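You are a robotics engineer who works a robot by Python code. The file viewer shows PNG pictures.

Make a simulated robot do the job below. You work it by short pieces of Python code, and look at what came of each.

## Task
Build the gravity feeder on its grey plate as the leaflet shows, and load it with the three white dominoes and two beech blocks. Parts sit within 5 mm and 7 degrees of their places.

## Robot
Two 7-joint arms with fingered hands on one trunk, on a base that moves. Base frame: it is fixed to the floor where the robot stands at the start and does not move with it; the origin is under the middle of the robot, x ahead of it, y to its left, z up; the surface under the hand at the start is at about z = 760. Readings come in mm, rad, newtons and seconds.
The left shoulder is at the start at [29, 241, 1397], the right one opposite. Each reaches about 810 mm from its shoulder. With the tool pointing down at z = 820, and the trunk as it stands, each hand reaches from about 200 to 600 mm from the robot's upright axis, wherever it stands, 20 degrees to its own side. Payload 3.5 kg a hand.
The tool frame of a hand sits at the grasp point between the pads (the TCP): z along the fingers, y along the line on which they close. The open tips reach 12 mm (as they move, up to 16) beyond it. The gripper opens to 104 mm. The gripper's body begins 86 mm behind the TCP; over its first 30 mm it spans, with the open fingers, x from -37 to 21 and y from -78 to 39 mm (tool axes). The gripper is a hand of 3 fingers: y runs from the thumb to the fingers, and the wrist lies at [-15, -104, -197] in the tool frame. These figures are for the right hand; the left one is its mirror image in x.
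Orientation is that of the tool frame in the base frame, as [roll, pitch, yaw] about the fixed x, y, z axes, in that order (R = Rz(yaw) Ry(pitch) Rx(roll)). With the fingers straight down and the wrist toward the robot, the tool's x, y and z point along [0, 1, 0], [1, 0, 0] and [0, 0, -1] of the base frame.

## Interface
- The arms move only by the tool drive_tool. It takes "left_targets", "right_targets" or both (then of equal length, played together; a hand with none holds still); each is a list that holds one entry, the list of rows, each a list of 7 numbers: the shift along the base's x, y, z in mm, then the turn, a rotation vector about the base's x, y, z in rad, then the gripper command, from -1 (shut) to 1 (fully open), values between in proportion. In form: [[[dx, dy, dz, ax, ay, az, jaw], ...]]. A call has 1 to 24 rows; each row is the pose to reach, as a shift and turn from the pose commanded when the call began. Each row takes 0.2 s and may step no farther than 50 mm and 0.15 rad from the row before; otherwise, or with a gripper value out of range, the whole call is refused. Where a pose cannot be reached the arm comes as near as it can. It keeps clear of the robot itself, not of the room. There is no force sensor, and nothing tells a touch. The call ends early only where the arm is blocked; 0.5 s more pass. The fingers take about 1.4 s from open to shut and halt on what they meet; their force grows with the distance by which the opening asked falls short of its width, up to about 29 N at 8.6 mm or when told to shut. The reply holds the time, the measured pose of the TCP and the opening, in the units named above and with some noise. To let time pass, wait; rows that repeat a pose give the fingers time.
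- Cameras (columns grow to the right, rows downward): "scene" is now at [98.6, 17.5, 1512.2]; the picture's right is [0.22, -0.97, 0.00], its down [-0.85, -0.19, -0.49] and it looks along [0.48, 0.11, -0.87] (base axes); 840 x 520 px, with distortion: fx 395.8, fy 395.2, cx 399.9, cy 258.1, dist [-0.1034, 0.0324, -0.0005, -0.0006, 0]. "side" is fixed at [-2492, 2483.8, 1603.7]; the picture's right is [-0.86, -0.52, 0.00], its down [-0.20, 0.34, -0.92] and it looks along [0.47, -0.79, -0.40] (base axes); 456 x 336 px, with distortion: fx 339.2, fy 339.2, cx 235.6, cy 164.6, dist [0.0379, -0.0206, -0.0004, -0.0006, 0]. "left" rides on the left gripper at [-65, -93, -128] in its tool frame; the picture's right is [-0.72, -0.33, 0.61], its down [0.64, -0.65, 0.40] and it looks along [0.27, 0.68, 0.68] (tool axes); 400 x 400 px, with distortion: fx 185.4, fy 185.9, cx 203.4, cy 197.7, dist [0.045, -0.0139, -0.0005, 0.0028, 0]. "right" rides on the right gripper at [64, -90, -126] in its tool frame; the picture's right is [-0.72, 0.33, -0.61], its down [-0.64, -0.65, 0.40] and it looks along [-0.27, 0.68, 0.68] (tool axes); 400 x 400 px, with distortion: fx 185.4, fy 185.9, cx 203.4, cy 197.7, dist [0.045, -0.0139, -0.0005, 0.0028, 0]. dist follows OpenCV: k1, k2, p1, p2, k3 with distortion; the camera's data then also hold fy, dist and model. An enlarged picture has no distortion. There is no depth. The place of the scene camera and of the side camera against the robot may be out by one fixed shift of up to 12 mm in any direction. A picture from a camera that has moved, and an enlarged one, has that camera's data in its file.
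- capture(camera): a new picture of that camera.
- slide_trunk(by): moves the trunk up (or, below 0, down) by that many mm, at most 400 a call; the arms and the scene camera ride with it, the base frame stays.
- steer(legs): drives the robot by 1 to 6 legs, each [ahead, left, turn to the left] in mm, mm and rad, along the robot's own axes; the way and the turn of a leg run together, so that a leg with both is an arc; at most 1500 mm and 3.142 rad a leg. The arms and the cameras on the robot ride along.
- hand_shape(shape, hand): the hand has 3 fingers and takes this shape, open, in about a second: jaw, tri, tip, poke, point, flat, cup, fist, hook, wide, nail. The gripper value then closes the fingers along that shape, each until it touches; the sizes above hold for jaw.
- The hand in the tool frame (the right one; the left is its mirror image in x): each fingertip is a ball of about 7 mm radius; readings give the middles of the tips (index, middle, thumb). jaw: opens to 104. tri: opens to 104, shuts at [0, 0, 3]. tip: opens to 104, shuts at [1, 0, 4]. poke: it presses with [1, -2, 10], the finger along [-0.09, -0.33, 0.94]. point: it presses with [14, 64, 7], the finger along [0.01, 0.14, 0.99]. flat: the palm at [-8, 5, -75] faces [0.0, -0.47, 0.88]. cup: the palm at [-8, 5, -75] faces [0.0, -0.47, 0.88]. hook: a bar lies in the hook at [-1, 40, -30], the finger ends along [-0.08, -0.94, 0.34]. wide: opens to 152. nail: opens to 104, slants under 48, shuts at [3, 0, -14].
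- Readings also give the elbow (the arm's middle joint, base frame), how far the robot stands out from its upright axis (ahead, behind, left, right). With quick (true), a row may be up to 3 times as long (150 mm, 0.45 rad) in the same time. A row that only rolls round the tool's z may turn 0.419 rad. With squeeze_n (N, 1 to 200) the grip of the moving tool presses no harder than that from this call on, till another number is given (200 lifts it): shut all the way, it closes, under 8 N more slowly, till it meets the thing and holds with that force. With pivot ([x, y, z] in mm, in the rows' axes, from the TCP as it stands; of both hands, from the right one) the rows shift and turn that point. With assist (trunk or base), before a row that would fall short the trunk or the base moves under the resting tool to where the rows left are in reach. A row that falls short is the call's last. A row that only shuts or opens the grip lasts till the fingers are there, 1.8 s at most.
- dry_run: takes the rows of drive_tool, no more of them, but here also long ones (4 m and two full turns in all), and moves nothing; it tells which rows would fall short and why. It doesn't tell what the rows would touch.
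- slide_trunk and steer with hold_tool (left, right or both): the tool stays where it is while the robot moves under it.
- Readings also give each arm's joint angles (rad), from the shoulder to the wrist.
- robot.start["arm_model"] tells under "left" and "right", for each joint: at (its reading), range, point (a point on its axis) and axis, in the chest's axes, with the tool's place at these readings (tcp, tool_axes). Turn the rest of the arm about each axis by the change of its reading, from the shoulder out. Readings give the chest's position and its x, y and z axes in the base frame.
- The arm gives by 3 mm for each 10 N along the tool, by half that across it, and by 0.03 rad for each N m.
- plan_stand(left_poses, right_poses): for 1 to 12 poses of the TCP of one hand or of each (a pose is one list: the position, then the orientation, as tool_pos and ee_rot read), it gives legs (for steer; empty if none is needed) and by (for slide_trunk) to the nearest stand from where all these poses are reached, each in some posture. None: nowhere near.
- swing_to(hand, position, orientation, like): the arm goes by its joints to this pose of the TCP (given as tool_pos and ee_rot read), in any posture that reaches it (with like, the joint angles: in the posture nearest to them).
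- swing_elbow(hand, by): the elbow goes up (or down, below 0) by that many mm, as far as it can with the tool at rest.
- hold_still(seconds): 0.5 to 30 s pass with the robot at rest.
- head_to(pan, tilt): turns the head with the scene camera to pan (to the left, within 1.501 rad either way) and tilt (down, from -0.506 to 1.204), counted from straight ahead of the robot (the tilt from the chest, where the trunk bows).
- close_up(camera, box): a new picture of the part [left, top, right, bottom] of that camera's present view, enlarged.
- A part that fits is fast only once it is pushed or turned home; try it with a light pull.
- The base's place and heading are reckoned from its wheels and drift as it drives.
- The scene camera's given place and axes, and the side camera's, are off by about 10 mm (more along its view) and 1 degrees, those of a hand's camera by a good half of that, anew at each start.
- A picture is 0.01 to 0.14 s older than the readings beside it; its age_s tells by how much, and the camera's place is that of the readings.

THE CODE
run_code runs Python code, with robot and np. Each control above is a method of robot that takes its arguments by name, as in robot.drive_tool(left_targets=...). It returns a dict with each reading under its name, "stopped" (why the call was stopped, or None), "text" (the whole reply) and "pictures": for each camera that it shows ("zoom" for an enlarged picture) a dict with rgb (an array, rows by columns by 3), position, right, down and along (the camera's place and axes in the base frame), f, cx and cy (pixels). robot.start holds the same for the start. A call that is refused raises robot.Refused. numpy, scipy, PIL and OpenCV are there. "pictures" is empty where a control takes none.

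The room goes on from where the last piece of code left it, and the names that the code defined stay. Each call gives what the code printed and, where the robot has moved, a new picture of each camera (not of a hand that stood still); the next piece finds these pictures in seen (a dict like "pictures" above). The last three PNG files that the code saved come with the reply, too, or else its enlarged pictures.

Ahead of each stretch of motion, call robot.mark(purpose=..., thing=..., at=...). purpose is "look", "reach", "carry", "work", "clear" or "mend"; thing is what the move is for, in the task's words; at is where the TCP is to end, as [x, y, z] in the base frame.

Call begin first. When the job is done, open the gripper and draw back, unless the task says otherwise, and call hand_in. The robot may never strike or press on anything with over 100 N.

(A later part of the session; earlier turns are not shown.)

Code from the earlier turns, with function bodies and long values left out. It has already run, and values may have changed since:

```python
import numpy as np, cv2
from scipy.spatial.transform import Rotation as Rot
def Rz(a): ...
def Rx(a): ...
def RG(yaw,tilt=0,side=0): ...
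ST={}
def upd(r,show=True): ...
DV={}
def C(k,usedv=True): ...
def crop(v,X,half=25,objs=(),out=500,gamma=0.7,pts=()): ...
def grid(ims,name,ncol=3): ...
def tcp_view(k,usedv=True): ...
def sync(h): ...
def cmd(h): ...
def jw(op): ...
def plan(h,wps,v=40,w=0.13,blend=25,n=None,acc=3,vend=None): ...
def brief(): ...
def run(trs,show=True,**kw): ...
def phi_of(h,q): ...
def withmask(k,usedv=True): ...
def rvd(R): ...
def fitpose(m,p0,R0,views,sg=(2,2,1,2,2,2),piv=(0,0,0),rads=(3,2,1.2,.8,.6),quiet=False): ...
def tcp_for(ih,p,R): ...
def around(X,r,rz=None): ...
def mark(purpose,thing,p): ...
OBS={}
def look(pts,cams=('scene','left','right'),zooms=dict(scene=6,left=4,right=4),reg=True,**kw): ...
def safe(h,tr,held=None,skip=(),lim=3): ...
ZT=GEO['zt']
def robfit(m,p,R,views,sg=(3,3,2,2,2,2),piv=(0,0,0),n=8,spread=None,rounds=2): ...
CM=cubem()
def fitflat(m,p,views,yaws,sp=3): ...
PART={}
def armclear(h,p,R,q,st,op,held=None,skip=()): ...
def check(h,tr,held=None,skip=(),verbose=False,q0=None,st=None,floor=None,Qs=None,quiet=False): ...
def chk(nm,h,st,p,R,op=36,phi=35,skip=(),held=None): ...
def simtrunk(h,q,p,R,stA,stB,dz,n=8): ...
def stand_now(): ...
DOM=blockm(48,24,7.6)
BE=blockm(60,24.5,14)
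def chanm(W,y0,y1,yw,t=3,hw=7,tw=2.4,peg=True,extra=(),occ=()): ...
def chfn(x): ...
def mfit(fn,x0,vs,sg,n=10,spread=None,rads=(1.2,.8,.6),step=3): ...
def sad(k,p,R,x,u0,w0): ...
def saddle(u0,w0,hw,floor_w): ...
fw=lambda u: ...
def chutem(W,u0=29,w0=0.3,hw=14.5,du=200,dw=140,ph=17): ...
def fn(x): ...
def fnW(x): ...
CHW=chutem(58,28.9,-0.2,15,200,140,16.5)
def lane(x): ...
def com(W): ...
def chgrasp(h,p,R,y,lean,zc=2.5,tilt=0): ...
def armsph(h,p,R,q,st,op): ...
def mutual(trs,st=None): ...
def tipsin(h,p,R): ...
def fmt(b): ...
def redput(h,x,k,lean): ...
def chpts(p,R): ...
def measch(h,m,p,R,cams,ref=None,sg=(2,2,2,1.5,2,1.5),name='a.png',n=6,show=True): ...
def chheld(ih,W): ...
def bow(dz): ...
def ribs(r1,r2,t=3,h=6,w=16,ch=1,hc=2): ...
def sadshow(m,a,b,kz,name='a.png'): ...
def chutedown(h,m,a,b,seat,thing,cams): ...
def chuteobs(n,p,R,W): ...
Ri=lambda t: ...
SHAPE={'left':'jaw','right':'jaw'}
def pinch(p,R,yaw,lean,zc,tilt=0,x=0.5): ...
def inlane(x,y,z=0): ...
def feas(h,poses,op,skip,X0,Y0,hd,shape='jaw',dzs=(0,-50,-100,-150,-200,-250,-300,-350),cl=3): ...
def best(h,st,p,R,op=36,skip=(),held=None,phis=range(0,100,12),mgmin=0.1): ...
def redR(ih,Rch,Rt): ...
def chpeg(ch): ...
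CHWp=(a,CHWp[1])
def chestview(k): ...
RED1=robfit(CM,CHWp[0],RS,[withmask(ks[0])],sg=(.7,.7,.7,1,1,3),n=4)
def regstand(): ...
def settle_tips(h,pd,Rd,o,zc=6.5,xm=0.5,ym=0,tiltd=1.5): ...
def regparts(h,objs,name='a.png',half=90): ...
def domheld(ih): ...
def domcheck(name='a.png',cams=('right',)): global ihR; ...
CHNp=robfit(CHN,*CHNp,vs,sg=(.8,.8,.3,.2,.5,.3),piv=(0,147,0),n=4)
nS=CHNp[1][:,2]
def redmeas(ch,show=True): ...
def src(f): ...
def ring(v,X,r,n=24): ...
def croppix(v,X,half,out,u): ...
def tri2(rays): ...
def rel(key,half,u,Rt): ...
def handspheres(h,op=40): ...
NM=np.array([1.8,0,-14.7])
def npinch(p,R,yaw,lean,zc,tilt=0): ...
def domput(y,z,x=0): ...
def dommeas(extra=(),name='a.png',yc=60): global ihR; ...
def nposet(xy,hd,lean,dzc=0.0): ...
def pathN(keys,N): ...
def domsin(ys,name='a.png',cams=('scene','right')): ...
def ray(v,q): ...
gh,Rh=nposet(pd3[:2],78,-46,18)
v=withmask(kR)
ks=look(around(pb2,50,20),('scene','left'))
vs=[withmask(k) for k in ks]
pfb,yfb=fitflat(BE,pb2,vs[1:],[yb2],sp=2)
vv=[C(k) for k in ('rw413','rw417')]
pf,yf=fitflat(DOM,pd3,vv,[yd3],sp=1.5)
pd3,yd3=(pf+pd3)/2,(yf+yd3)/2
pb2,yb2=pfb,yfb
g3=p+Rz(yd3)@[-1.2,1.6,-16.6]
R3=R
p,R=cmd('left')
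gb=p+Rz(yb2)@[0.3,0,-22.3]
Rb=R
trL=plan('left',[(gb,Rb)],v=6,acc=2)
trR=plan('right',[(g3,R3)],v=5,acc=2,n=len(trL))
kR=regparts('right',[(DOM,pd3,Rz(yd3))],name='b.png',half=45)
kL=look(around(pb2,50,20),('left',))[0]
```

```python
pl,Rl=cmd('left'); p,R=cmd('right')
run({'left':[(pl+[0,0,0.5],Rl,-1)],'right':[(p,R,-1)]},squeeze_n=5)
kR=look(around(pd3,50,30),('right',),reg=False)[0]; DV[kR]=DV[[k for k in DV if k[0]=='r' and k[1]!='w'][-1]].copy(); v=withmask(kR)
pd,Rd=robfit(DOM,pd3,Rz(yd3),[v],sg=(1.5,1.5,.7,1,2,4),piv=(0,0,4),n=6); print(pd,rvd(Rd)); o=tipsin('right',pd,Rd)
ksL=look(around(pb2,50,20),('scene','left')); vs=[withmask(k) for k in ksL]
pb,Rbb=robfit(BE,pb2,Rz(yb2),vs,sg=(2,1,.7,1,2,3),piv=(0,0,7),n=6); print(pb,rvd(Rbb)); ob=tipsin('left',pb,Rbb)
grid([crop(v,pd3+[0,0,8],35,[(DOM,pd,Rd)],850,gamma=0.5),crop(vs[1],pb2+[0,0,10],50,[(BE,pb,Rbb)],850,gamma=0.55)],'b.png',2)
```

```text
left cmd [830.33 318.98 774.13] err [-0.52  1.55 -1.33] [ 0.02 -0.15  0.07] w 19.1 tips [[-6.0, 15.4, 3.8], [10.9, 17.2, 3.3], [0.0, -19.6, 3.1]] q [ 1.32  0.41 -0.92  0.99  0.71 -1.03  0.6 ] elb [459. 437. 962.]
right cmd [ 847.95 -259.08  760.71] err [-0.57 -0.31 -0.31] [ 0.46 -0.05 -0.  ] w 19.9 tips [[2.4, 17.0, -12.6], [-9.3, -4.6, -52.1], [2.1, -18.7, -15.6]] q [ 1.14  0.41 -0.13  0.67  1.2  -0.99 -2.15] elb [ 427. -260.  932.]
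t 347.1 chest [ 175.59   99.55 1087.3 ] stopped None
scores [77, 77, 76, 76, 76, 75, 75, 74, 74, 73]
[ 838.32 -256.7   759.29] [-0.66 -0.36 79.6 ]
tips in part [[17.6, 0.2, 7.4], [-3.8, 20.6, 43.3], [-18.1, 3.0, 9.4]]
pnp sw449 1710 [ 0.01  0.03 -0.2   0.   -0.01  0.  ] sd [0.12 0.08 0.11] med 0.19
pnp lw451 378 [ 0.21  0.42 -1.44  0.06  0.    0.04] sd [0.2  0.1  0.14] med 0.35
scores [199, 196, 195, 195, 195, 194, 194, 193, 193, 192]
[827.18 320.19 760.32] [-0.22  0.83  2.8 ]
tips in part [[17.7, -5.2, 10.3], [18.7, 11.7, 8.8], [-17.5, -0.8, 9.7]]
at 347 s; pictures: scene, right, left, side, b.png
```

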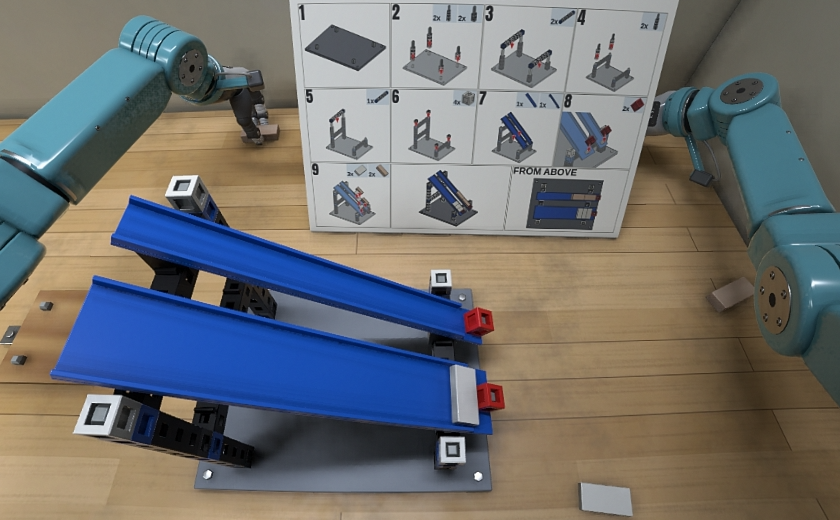

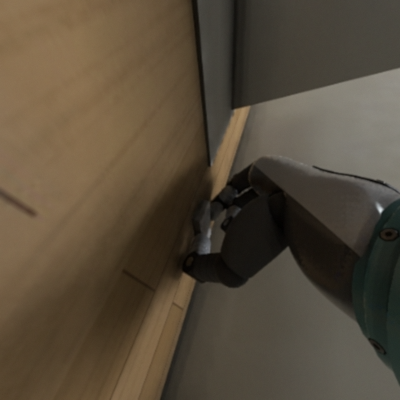

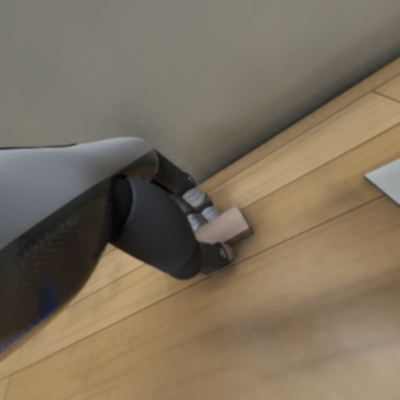

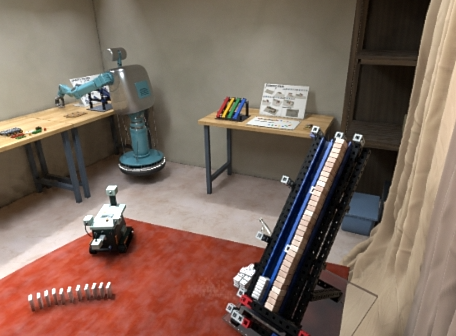

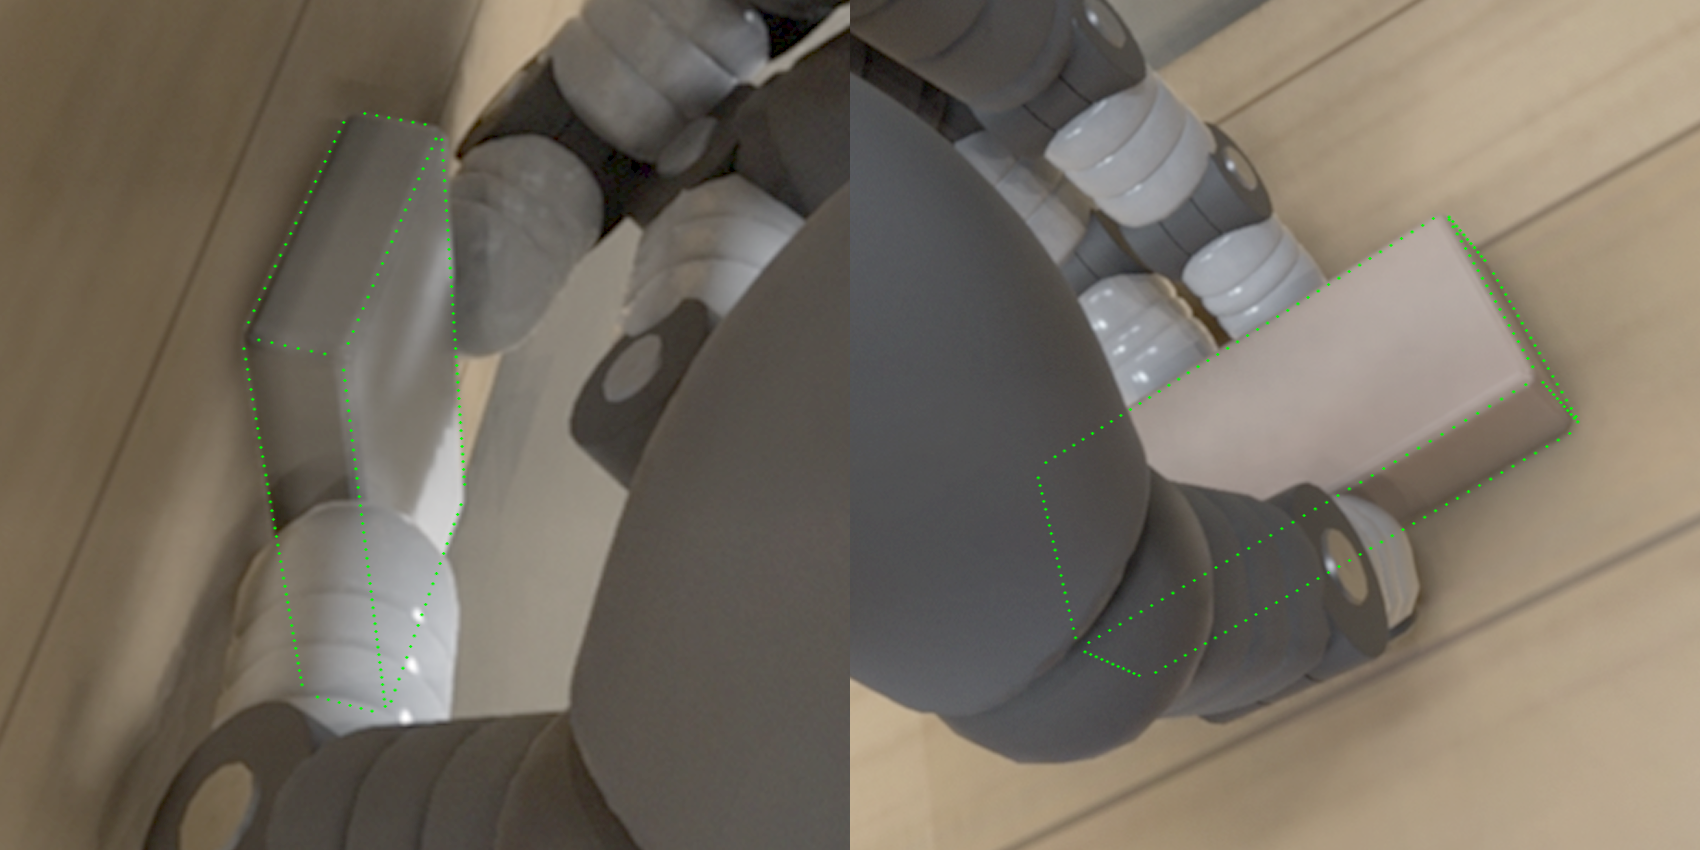

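```python
t=tcp_view(ksL[1]); ihL=(t[1].T@(pb-t[0]),t[1].T@Rbb); ihL0=ihL; print(ihL[0],ihL[1].round(2))
for n in('dom3','be2'): OBS.pop(n,None)
pd1,yd1=PART['dom1']; pb1,yb1=PART['be1']; st0=stand_now()
def beput(y,z,x=0): return CHNp[0]+CHNp[1]@[x,y,z],CHNp[1]
def rep(nm,h,st,p,R,op,skip=(),phis=range(0,100,8)):
    b=best(h,st,p,R,op,skip=skip,phis=phis,mgmin=0.05)
    if b is None: print('  ',nm,None); return
    w=armclear(h,p,R,b[5],st,op); print('  ',nm,'phi',b[4],b[5].round(2),'mg',round(w['mg'],2),{k:round(v) for k,v in w.items() if v<25 and k!='mg'})
for dz in (-110,-80,-50,-20):
    st=st0[:3]+(dz,); print(dz); SHAPE['right']='nail'
    rep('put dom','right',st,*npinch(CHWp[0]+CHWp[1]@[0,95,0],CHWp[1],90,0,9),34,skip=('W_f','domA'))
    for lean in(0,): rep('dom1 %d'%lean,'right',st,*nposet(pd1[:2],yd1,lean),34,skip=('dom1',))
    rep('dom1 rev','right',st,*nposet(pd1[:2],yd1+180,0),34,skip=('dom1',))
    SHAPE['right']='jaw'
    for lean in(-18,): 
        rep('be1','right',st,*pinch(pb1,np.eye(3),yb1,lean,10.5),38,skip=('be1',))
        rep('put be1','right',st,*pinch(*beput(48,5),0,lean,10.5),36,skip=('N_w1','N_w-1','N_f'))
    pp,RP=tcp_for(ihL,*beput(112,5))
    for phi in(55,65): chk('   L put %d'%phi,'left',st,pp,RP,34,phi)
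SHAPE['right']='nail'
```

```text
[ 1.18 -2.21 13.04] [[-0.05  0.99 -0.12]
 [ 1.    0.05  0.02]
 [ 0.02 -0.12 -0.99]]
-110
   put dom phi 8 [-0.03  0.11 -0.25  1.79  1.3  -1.35 -1.39] mg 0.51 {'chest': 24, 'W_f': 0, 'W_w-1': 17, 'W_w1': 15, 'domA': 6}
   dom1 0 phi 88 [ 0.69  0.79 -2.1   2.08 -0.35 -1.47  2.16] mg 0.43 {'chest': -15, 'wall': 1, 'table': -1, 'dom1': 4}
   dom1 rev phi 64 [ 0.44  0.64 -1.12  1.66  1.19 -1.62 -2.13] mg 0.39 {'table': -1, 'dom1': 4}
   be1 phi 0 [ 0.1   0.06  0.56  1.54  0.45 -1.01 -1.16] mg 0.47 {'table': 1, 'be1': 7}
   put be1 phi 16 [ 0.04  0.24 -0.64  2.1  -0.05 -1.26  0.81] mg 0.41 {'chest': 14, 'FR': 13, 'lobeam': 25, 'capFR': 12, 'N_f': 8, 'N_w-1': 6, 'N_w1': 3, 'W_f': 16, 'W_w1': 12, 'redN': 24, 'domA': 20}
   L put 55 NONE d=434
   L put 65 NONE d=434
-80
   put dom phi 8 [-0.02  0.1  -0.26  1.65  1.33 -1.32 -1.5 ] mg 0.5 {'chest': 22, 'W_f': 0, 'W_w-1': 17, 'W_w1': 15, 'domA': 6}
   dom1 0 phi 88 [ 0.63  0.75 -2.07  1.95 -0.36 -1.39  2.19] mg 0.49 {'chest': 3, 'wall': 11, 'table': -1, 'dom1': 4}
   dom1 rev phi 56 [ 0.33  0.54 -0.99  1.52  1.07 -1.65 -2.25] mg 0.36 {'table': -1, 'dom1': 4}
   be1 phi 0 [ 0.12  0.07  0.56  1.4   0.48 -0.91 -1.22] mg 0.47 {'table': 1, 'be1': 7}
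   put be1 phi 16 [ 0.02  0.24 -0.65  2.   -0.05 -1.15  0.82] mg 0.52 {'chest': 13, 'FR': 13, 'lobeam': 25, 'capFR': 12, 'N_f': 8, 'N_w-1': 6, 'N_w1': 3, 'W_f': 16, 'W_w1': 12, 'redN': 24, 'domA': 20}
   L put 55 NONE d=452
   L put 65 NONE d=452
-50
   put dom phi 8 [-0.    0.09 -0.27  1.51  1.36 -1.29 -1.61] mg 0.5 {'chest': 19, 'W_f': 0, 'W_w-1': 17, 'W_w1': 15, 'domA': 6}
   dom1 0 phi 0 [-0.58  0.23 -0.34  1.81 -0.57 -0.66  0.93] mg 0.57 {'table': -1, 'dom1': 4}
   dom1 rev phi 56 [ 0.33  0.49 -1.01  1.36  1.05 -1.58 -2.33] mg 0.42 {'table': -1, 'dom1': 4}
   be1 phi 0 [ 0.14  0.09  0.55  1.24  0.52 -0.8  -1.29] mg 0.49 {'table': 1, 'be1': 7}
   put be1 phi 16 [ 0.    0.24 -0.65  1.89 -0.06 -1.04  0.83] mg 0.63 {'chest': 12, 'FR': 13, 'lobeam': 25, 'capFR': 12, 'N_f': 8, 'N_w-1': 6, 'N_w1': 3, 'W_f': 16, 'W_w1': 12, 'redN': 24, 'domA': 20}
   L put 55 [ 0.77 -0.05 -1.58  1.47 -0.01 -1.93  1.3 ] {'mg': np.float64(0.08), 'N_f': 8, 'N_w-1': 3, 'N_w1': 3, 'W_f': 17, 'W_w1': 11}
   L put 65 [ 0.88 -0.06 -1.71  1.47  0.16 -1.92  1.43] {'mg': np.float64(0.09), 'N_f': 8, 'N_w-1': 3, 'N_w1': 3, 'W_f': 17, 'W_w1': 11}
-20
   put dom phi 16 [ 0.05  0.16 -0.39  1.36  1.49 -1.17 -1.71] mg 0.56 {'W_f': 0, 'W_w-1': 17, 'W_w1': 15, 'domA': 6}
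   dom1 0 phi 0 [-0.53  0.21 -0.35  1.66 -0.64 -0.58  1.01] mg 0.62 {'table': -1, 'dom1': 4}
   dom1 rev phi 40 [ 0.22  0.32 -0.75  1.18  0.81 -1.64 -2.51] mg 0.37 {'table': -1, 'dom1': 4}
   be1 phi 0 [ 0.18  0.11  0.55  1.05  0.59 -0.69 -1.39] mg 0.51 {'table': 1, 'be1': 7}
   put be1 phi 16 [-0.    0.23 -0.66  1.77 -0.08 -0.93  0.85] mg 0.63 {'chest': 12, 'FR': 13, 'lobeam': 25, 'capFR': 12, 'N_f': 8, 'N_w-1': 6, 'N_w1': 3, 'W_f': 16, 'W_w1': 12, 'redN': 24, 'domA': 20}
   L put 55 [ 0.73 -0.07 -1.61  1.35 -0.02 -1.83  1.33] {'mg': np.float64(0.18), 'chest': 36, 'N_f': 8, 'N_w-1': 3, 'N_w1': 3, 'W_f': 17, 'W_w1': 11}
   L put 65 [ 0.83 -0.08 -1.74  1.35  0.14 -1.82  1.45] {'mg': np.float64(0.18), 'N_f': 8, 'N_w-1': 3, 'N_w1': 3, 'W_f': 17, 'W_w1': 11}
at 347 s; pictures: none, as the robot has not moved
```

```python
p,R=cmd('right'); m0=p+R@NM; print(m0-[0,0,ZT])
keys=[(m0[0],m0[1],78,-46,0),(790,-268,55,-32,0),(745,-285,26,-12,0),(722,-292,11,0,0)]
off0=p[2]-nposet(m0[:2],78,-46)[0][2]; print(off0)
K=pathN(keys,17); trR=[]
for i,k_ in enumerate(K):
    u=abs(k_[3])/46; pp,RP=nposet(k_[:2],k_[2],k_[3],off0*u+0.4*(1-u)); trR.append((pp,RP,-1))
print([round(np.degrees(Rot.from_matrix(b[1]@a_[1].T).magnitude()),1) for a_,b in zip([(p,R)]+trR,trR)])
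check('right',trR,held=None)
HB=([ihL[0]+ihL[1]@[x,y,7] for x in(-6,6) for y in(-24,-8,8,24)],8)
pl,Rl=cmd('left'); pLw=np.array([635,352,803.])
trL=plan('left',[(pl+[-4,0,28],Rl),(pLw,Rl)],v=[9,22],blend=12,n=len(trR)); safe('left',trL,held=HB,lim=10)
mark('carry','white domino',trR[-1][0])
run({'left':trL,'right':trR}); print([round(phi_of(h,ST[h+'_joint angles'])) for h in('left','right')])
pe=np.array([722,-292,ZT])
kR=look(around(pe,50,25),('right',))[0]; v=withmask(kR); print(kR in DV,tcp_view(kR)[0]-cmd('right')[0])
pd,Rd=robfit(DOM,pe,Rz(11),[v],sg=(2,3,1,2,4,5),piv=(0,0,4),n=8); print(pd,rvd(Rd)); o=tipsin('right',pd,Rd)
ks=look(around(pe,50,20),('scene',),reg=False)
grid([crop(v,pe+[0,0,8],40,[(DOM,pd,Rd)],850,gamma=0.55),crop(C(ks[0],False),pe+[0,0,8],50,[],850,gamma=0.55)],'a.png',2)
```

```text
[ 836.38 -256.62    9.85]
1.3999999999999773
[np.float64(1.8), np.float64(3.6), np.float64(5.4), np.float64(5.4), np.float64(5.4), np.float64(5.4), np.float64(5.4), np.float64(5.4), np.float64(5.4), np.float64(5.4), np.float64(5.4), np.float64(5.4), np.float64(5.4), np.float64(5.4), np.float64(5.4), np.float64(3.6), np.float64(1.8)]
17 rows, end phi 15 q [ 0.8   0.45  0.07  1.37  0.58 -1.36 -0.34] {'reach': (18.54, 0), 'mg': (0.65, 16), 'wall': (22.14, 0), 'leaf': (42.12, 6), 'table': (-0.3, 16)}
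17 rows, end phi 68 q [ 0.96  0.98 -0.83  2.08  0.7  -1.31  1.05] {'reach': (43.18, 0), 'mg': (0.44, 16), 'leaf': (23.89, 1), 'back': (23.9, 0), 'table': (2.44, 0), 'FL': (10.5, 16), 'FLp': (16.19, 16), 'topbeam': (10.2, 16), 'capF': (13.96, 16)}
left cmd [635. 352. 803.] err [-0.33  0.35 -0.2 ] [-0.06  0.14  0.04] w 19.6 tips [[-5.2, 16.9, 4.1], [10.9, 17.2, 3.3], [-0.6, -18.7, 2.8]] q [ 0.98  1.   -0.85  2.08  0.71 -1.3   1.06] elb [334. 580. 959.]
right cmd [ 722.34 -293.77  752.88] err [-0.23 -0.71  2.12] [ 0.21  0.13 -0.29] w 19.4 tips [[3.5, 17.4, -12.7], [-9.3, -2.9, -57.1], [3.3, -18.1, -14.9]] q [ 0.8   0.46  0.06  1.38  0.59 -1.36 -0.32] elb [ 361. -276.  867.]
t 351.0 chest [ 176.96   99.27 1087.  ] stopped None
[69, 15]
pnp rw453 19 [0.31 0.18 0.19 0.   0.01 0.03] sd [0.29 0.36 0.52] med 0.5
True [1.   0.13 0.71]
scores [62, 62, 62, 62, 61, 61, 61, 61, 61, 61]
[ 721.23 -291.5   760.45] [ 0.42 -0.22 12.88]
tips in part [[19.1, 0.3, 5.8], [-1.5, -11.6, 50.3], [-16.4, 1.4, 8.1]]
at 351 s; pictures: scene, right, left, side, a.png
```

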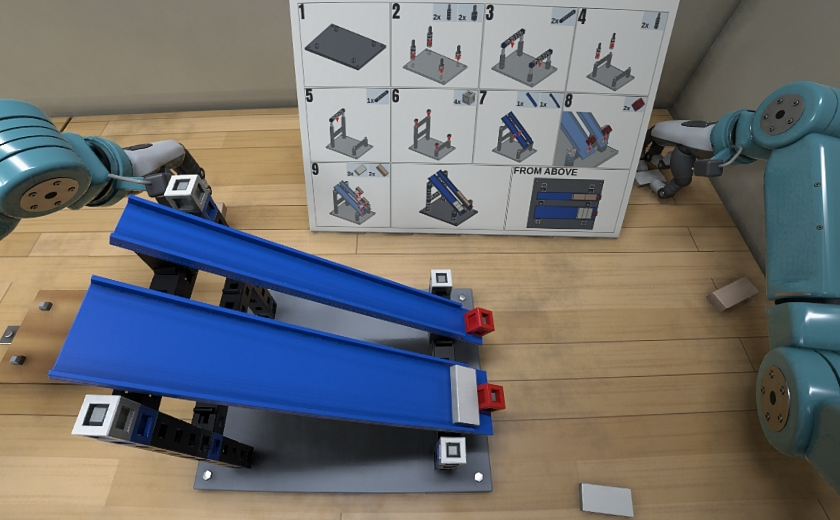

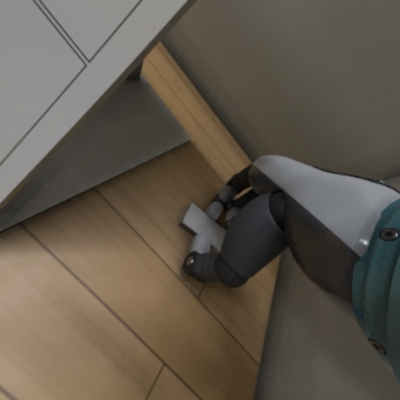

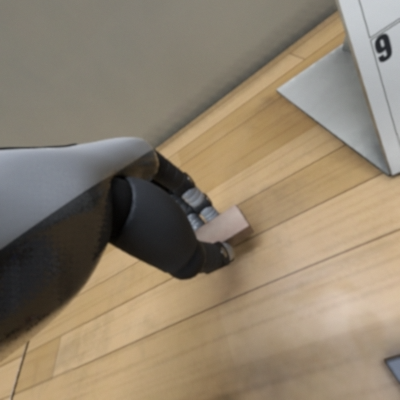

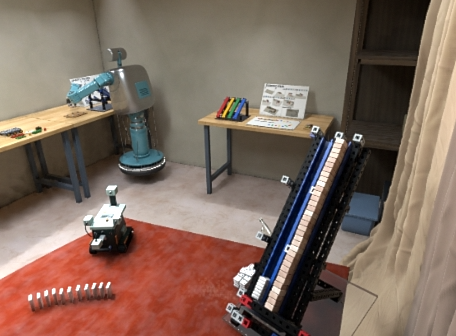

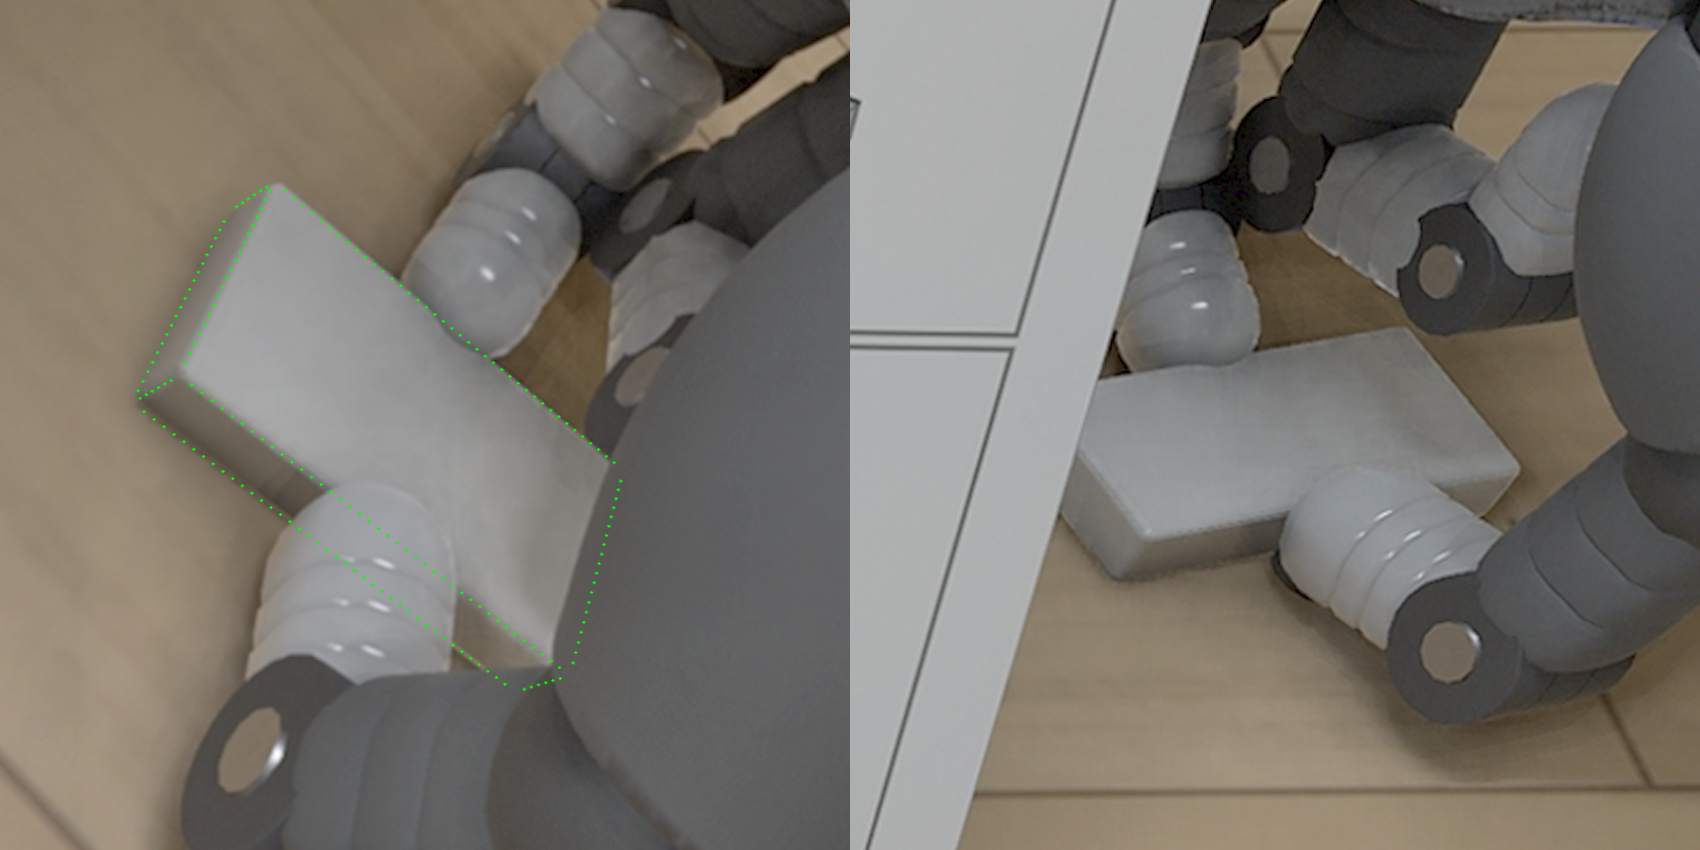

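```python
t=tcp_view(kR); ihR=(t[1].T@(pd-t[0]),t[1].T@Rd); ihR0=ihR; print(ihR[0]); HD=domheld(ihR)
p,R=cmd('right')
wp=[(p+[0,0,15],R),((655,-298,770),RG(11)),((553,-255,778),RG(25))]
trR=plan('right',wp,v=[7,30,30],blend=[6,40]); safe('right',trR,held=HD,lim=15)
pl,Rl=cmd('left'); pLw=np.array([620,385,800.])
trL=plan('left',[(pLw,Rl)],v=20,n=6); safe('left',trL,held=HB,lim=8)
mark('carry','white domino',trR[-1][0])
run({'left':trL,'right':trR}); print([round(phi_of(h,ST[h+'_joint angles'])) for h in('left','right')])
pd,Rd=domcheck()
st0=stand_now(); stH=st0[:3]+(-28,); dzl=stH[3]-st0[3]
for u in (0.25,0.5,0.75,1):
    st=st0[:3]+(st0[3]+dzl*u,)
    q=simtrunk('right',np.array(ST['right_joint angles']),*cmd('right'),st0,st,0); print('R',round(phi_of('right',q)),q.round(2),{k:round(float(v),2) for k,v in armclear('right',*cmd('right'),q,st,24,HD).items() if v<50})
    pl,Rl=cmd('left'); q=simtrunk('left',np.array(ST['left_joint angles']),pl,Rl,st0,st,dzl*u); print('L',round(phi_of('left',q)),q.round(2),{k:round(float(v),2) for k,v in armclear('left',pl+[0,0,dzl*u],Rl,q,st,24,HB).items() if v<50})
```

```text
[ 2.53 -1.67 -6.86]
11 rows, end phi 22 q [ 0.26  0.52  0.33  2.11  0.87 -1.61 -0.33] {'mg': (0.4, 10), 'wall': (22.01, 4), 'leaf': (32.86, 8), 'table': (1.27, 0), 'be1': (24.38, 9)}
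6 rows, end phi 73 q [ 0.91  1.13 -0.83  2.12  0.75 -1.2   1.05] {'mg': (0.4, 5), 'table': (25.93, 5), 'FL': (12.18, 0), 'FLp': (17.83, 0), 'topbeam': (11.93, 0), 'capF': (15.63, 0)}
left cmd [620. 385. 800.] err [-0.03 -0.23  0.5 ] [-0.07  0.26  0.08] w 20.0 tips [[-5.2, 16.9, 4.1], [10.9, 17.2, 3.3], [0.2, -20.4, 2.4]] q [ 0.92  1.13 -0.82  2.11  0.76 -1.2   1.04] elb [306. 605. 977.]
right cmd [ 553. -255.  778.] err [-0.83 -0.6  -0.1 ] [-0.13 -0.54 -0.08] w 19.1 tips [[3.5, 17.4, -12.7], [-9.3, -2.9, -57.1], [2.9, -18.6, -14.9]] q [ 0.27  0.5   0.34  2.12  0.86 -1.62 -0.35] elb [ 228. -299.  825.]
t 353.5 chest [ 176.44   99.94 1086.8 ] stopped None
[73, 21]
scores [77, 77, 76, 76, 76, 75, 75, 75, 74, 74]
ih [ 2.32 -1.39 -6.32] [-1.39 -0.05  1.63]
tips in part [[19.0, 1.0, 5.9], [-0.2, -11.5, 50.8], [-17.0, 0.7, 9.1]]
R 22 [ 0.19  0.43  0.26  1.9   0.77 -1.43 -0.49] {'mg': 0.58, 'wall': 39.49, 'leaf': 37.09, 'table': 24.3, 'be1': 25.75}
L 72 [ 0.91  1.07 -0.86  2.02  0.76 -1.2   1.  ] {'mg': 0.49, 'capF': 47.55, 'N_f': 42.67, 'N_w1': 43.19}
R 22 [ 0.16  0.37  0.2   1.65  0.73 -1.23 -0.63] {'mg': 0.78, 'wall': 39.49, 'leaf': 37.09, 'table': 24.3, 'be1': 25.75}
L 72 [ 0.9   1.02 -0.89  1.93  0.77 -1.19  0.96] {'mg': 0.58}
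R 21 [ 0.2   0.33  0.16  1.32  0.75 -1.03 -0.81] {'mg': 0.73, 'wall': 39.49, 'leaf': 37.09, 'table': 24.3, 'be1': 25.75}
L 72 [ 0.9   0.98 -0.91  1.85  0.78 -1.17  0.93] {'mg': 0.66}
R 18 [ 0.3   0.29  0.14  0.89  0.85 -0.81 -1.08] {'reach': 33.0, 'mg': 0.69, 'wall': 39.49, 'leaf': 37.09, 'table': 24.3, 'be1': 25.75}
L 72 [ 0.89  0.96 -0.93  1.81  0.79 -1.17  0.91] {'mg': 0.7}
at 353 s; pictures: scene, right, left, side, a.png
```

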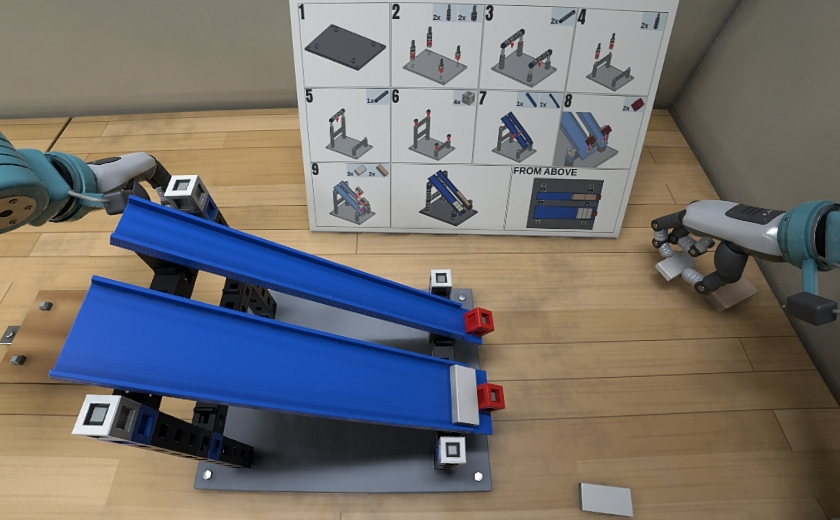

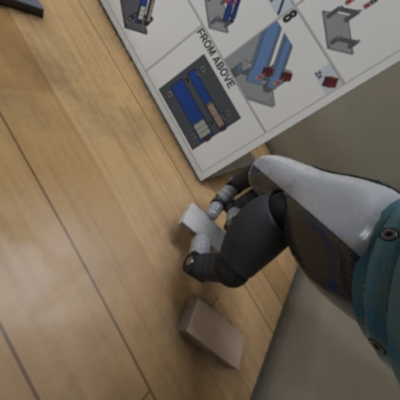

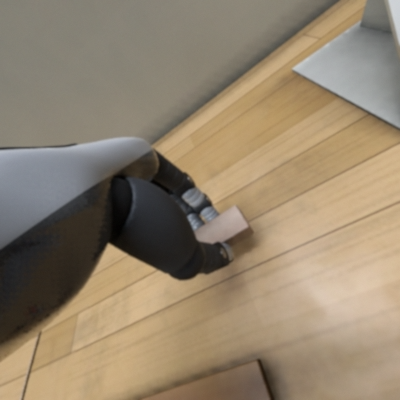

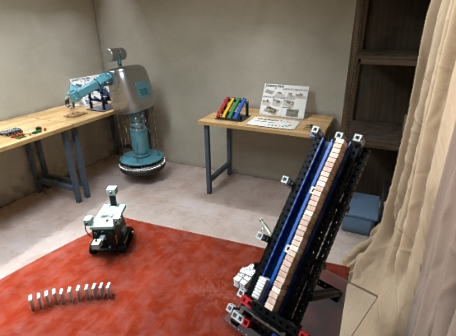

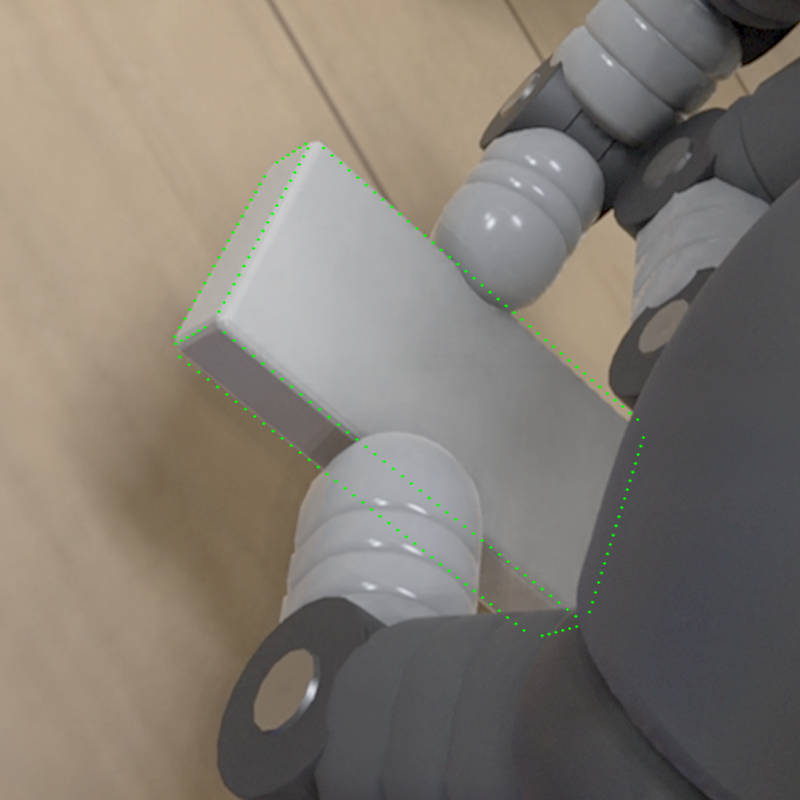

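```python
mark('carry','white domino',cmd('right')[0])
r=upd(robot.slide_trunk(by=282,hold_tool='right'),False); sync('left'); brief(); print(stand_now(),[round(phi_of(h,ST[h+'_joint angles'])) for h in('left','right')])
pd,Rd=domcheck(cams=('scene','right'))
pt_,Rt_=tcp_for(ihR,*domput(95,16)); HD=domheld(ihR)
wp=[((472,-140,835),RG(66,0)),(pt_+nS*35+[10,-22,0],Rx(22)@RG(87,0,0)),(pt_,Rt_)]
tr=plan('right',wp,v=[36,36,14],blend=[60,20]); check('right',tr,held=HD)
```

```text
left cmd [ 619.62  385.98 1080.49] err [-0.34 -0.31 -0.29] [-0.02  0.07  0.1 ] w 20.0 tips [[-5.2, 16.9, 4.1], [10.9, 17.2, 3.3], [0.2, -20.4, 2.4]] q [ 0.7   0.83 -0.62  1.79  0.71 -1.29  0.75] elb [ 273.  548. 1211.]
right cmd [ 553. -255.  778.] err [-0.32  0.24  0.7 ] [-0.02 -0.36 -0.08] w 19.1 tips [[3.5, 17.4, -12.7], [-9.3, -2.9, -57.1], [2.9, -18.6, -14.9]] q [ 0.31  0.28  0.14  0.88  0.85 -0.8  -1.08] elb [ 224. -232. 1097.]
t 358.2 chest [ 101.36   99.36 1367.5 ] stopped None
(88.5, 99.4, -0.28, -29.5) [58, 18]
pnp sw457 1800 [-0.04 -0.02 -0.06 -0.01 -0.    0.01] sd [0.23 0.19 0.13] med 0.15
pnp rw459 1396 [-0.54 -0.71  0.73 -0.01 -0.01  0.1 ] sd [0.07 0.06 0.09] med 0.23
scores [183, 182, 182, 181, 180, 180, 179, 179, 178, 177]
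ih [ 2.52 -1.78 -6.24] [-1.65  0.08  2.3 ]
tips in part [[19.4, 1.1, 5.8], [0.6, -11.6, 50.9], [-16.5, 0.3, 9.2]]
18 rows, end phi 7 q [ 0.01  0.08 -0.24  1.49  1.31 -1.32 -1.62] {'reach': (36.7, 0), 'mg': (0.48, 17), 'chest': (14.44, 17), 'wall': (42.56, 0), 'leaf': (39.45, 0), 'table': (26.77, 0), 'NR': (44.78, 17), 'lobeam': (44.23, 17), 'be1': (32.64, 0), 'capNR': (43.31, 17), 'N_f': (36.31, 17), 'N_w-1': (33.54, 17), 'W_f': (14.6, 17), 'W_w-1': (8.78, 17), 'W_w1': (9.51, 17), 'W_p': (43.81, 17), 'redW': (38.31, 17), 'domA': (23.4, 17)}
at 358 s; pictures: scene, left, side, a.png
```

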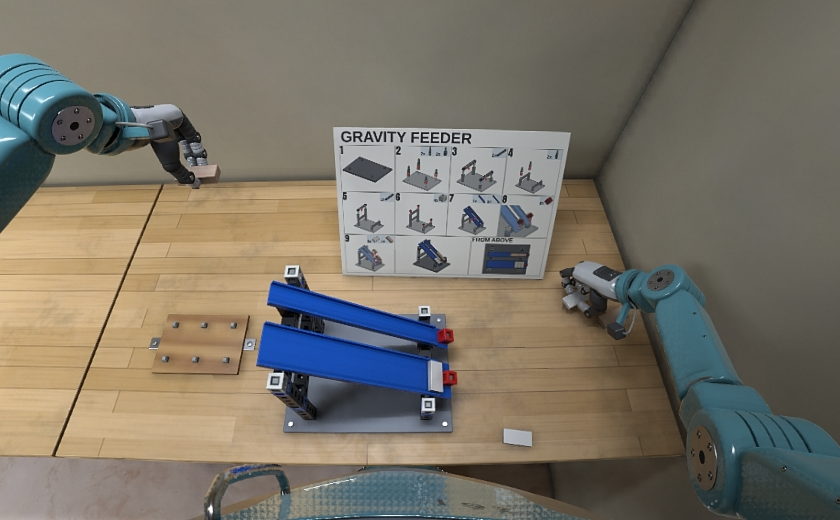

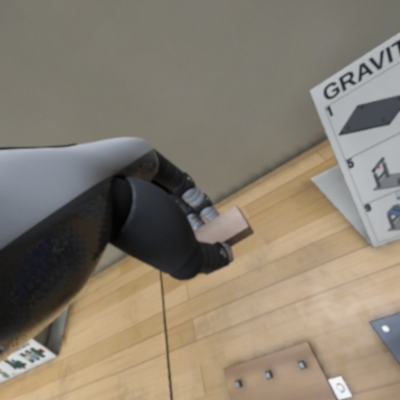

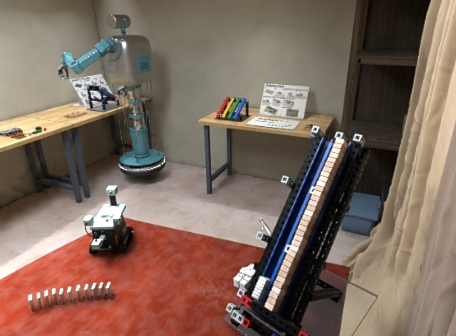

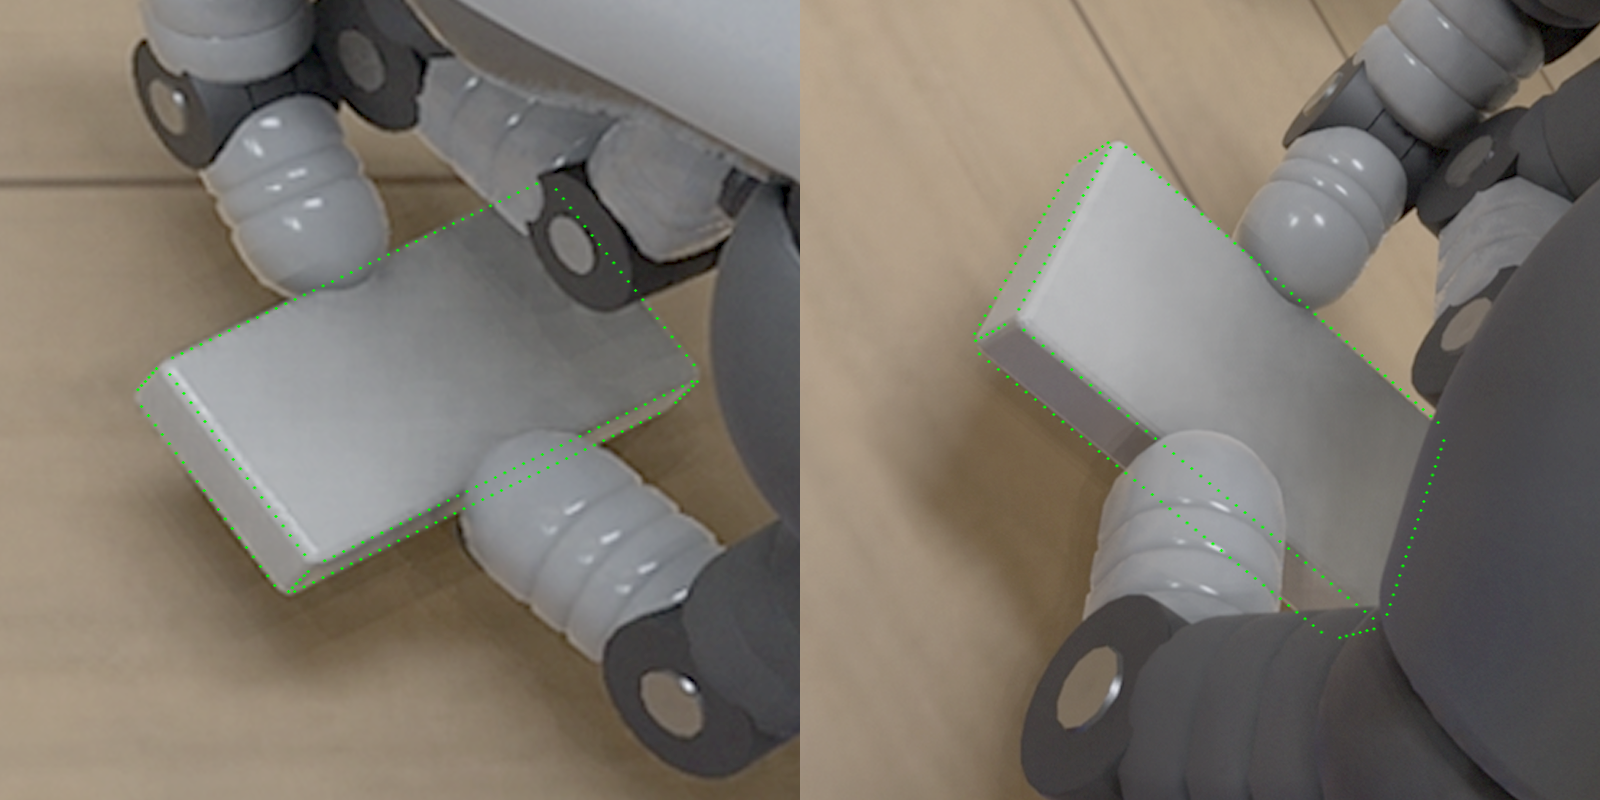

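```python
mark('carry','white domino',pt_)
safe('right',tr,held=HD); run({'right':tr}); print(phi_of('right',ST['right_joint angles']))
def dommeas(extra=(),name='a.png',yc=60,sg=(1,1,1,3,3,4)):
    global ihR
    c0=CHWp[0]+CHWp[1]@[0,yc,5]
    ks=look(around(c0,60,40),('scene','right')); vs=[withmask(k) for k in ks]; t=tcp_view(ks[-1]); print([k in DV for k in ks],'tcp-cmd',t[0]-cmd('right')[0])
    pd,Rd=robfit(DOM,t[0]+t[1]@ihR[0],t[1]@ihR[1],vs,sg=sg,piv=(0,0,4),n=6)
    a,b=fitpose(CHW,*CHWp,vs,sg=(.6,.6,.3,.05,.3,.2),piv=(0,0,0),rads=(1.5,1,.6),quiet=True)
    print('ih pred',CHWp[1].T@(t[0]+t[1]@ihR[0]-CHWp[0]),'fit',CHWp[1].T@(pd-CHWp[0]),rvd(CHWp[1].T@Rd@Rz(-90)),'chute',CHWp[1].T@(a-CHWp[0]))
    ihR=(t[1].T@(pd-t[0]),t[1].T@Rd)
    grid([crop(v,c0,55,[(DOM,pd,Rd),(CHW,a,b),(CM,*RED1),*extra],850,gamma=0.6) for v in vs],name,2); return pd,Rd,a
pd,Rd,a=dommeas(yc=75)
```

```text
18 rows, end phi 7 q [ 0.01  0.08 -0.24  1.49  1.31 -1.32 -1.62] {'reach': (36.7, 0), 'mg': (0.48, 17), 'chest': (14.44, 17), 'wall': (42.56, 0), 'leaf': (39.45, 0), 'table': (26.77, 0), 'NR': (44.78, 17), 'lobeam': (44.23, 17), 'be1': (32.64, 0), 'capNR': (43.31, 17), 'N_f': (36.31, 17), 'N_w-1': (33.54, 17), 'W_f': (14.6, 17), 'W_w-1': (8.78, 17), 'W_w1': (9.51, 17), 'W_p': (43.81, 17), 'redW': (38.31, 17), 'domA': (23.4, 17)}
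left cmd [ 619.62  385.98 1080.49] err [ 0.08 -0.97  1.11] [-0.02  0.07  0.1 ] w 17.1 tips [[-7.7, 16.7, 4.7], [10.9, 17.2, 3.3], [0.1, -19.9, 4.2]] q [ 0.7   0.83 -0.62  1.79  0.71 -1.29  0.75] elb [ 273.  548. 1211.]
right cmd [389.38  96.36 892.57] err [-0.74 -0.47  0.63] [ 0.13  0.19 -0.32] w 19.1 tips [[3.5, 17.4, -12.7], [-9.3, -2.9, -57.1], [2.9, -18.6, -14.9]] q [ 0.05  0.22 -0.42  1.49  1.47 -1.15 -1.59] elb [ 156. -198. 1071.]
t 362.3 chest [ 101.45   99.25 1367.9 ] stopped None
20.151131293124124
pnp sw461 1800 [ 0.09  0.02 -0.1  -0.01  0.    0.  ] sd [0.24 0.18 0.13] med 0.15
pnp rw463 1023 [-0.6  -1.1  -0.36  0.01 -0.    0.03] sd [0.22 0.14 0.2 ] med 0.14
[True, True] tcp-cmd [0.   1.08 0.59]
scores [135, 135, 134, 133, 130, 129, 128, 128, 128, 123]
ih pred [-0.02 96.21 15.85] fit [-0.02 96.42 15.33] [-0.5   0.43  0.06] chute [ 0.12 -0.43  0.39]
at 362 s; pictures: scene, right, side, a.png
```

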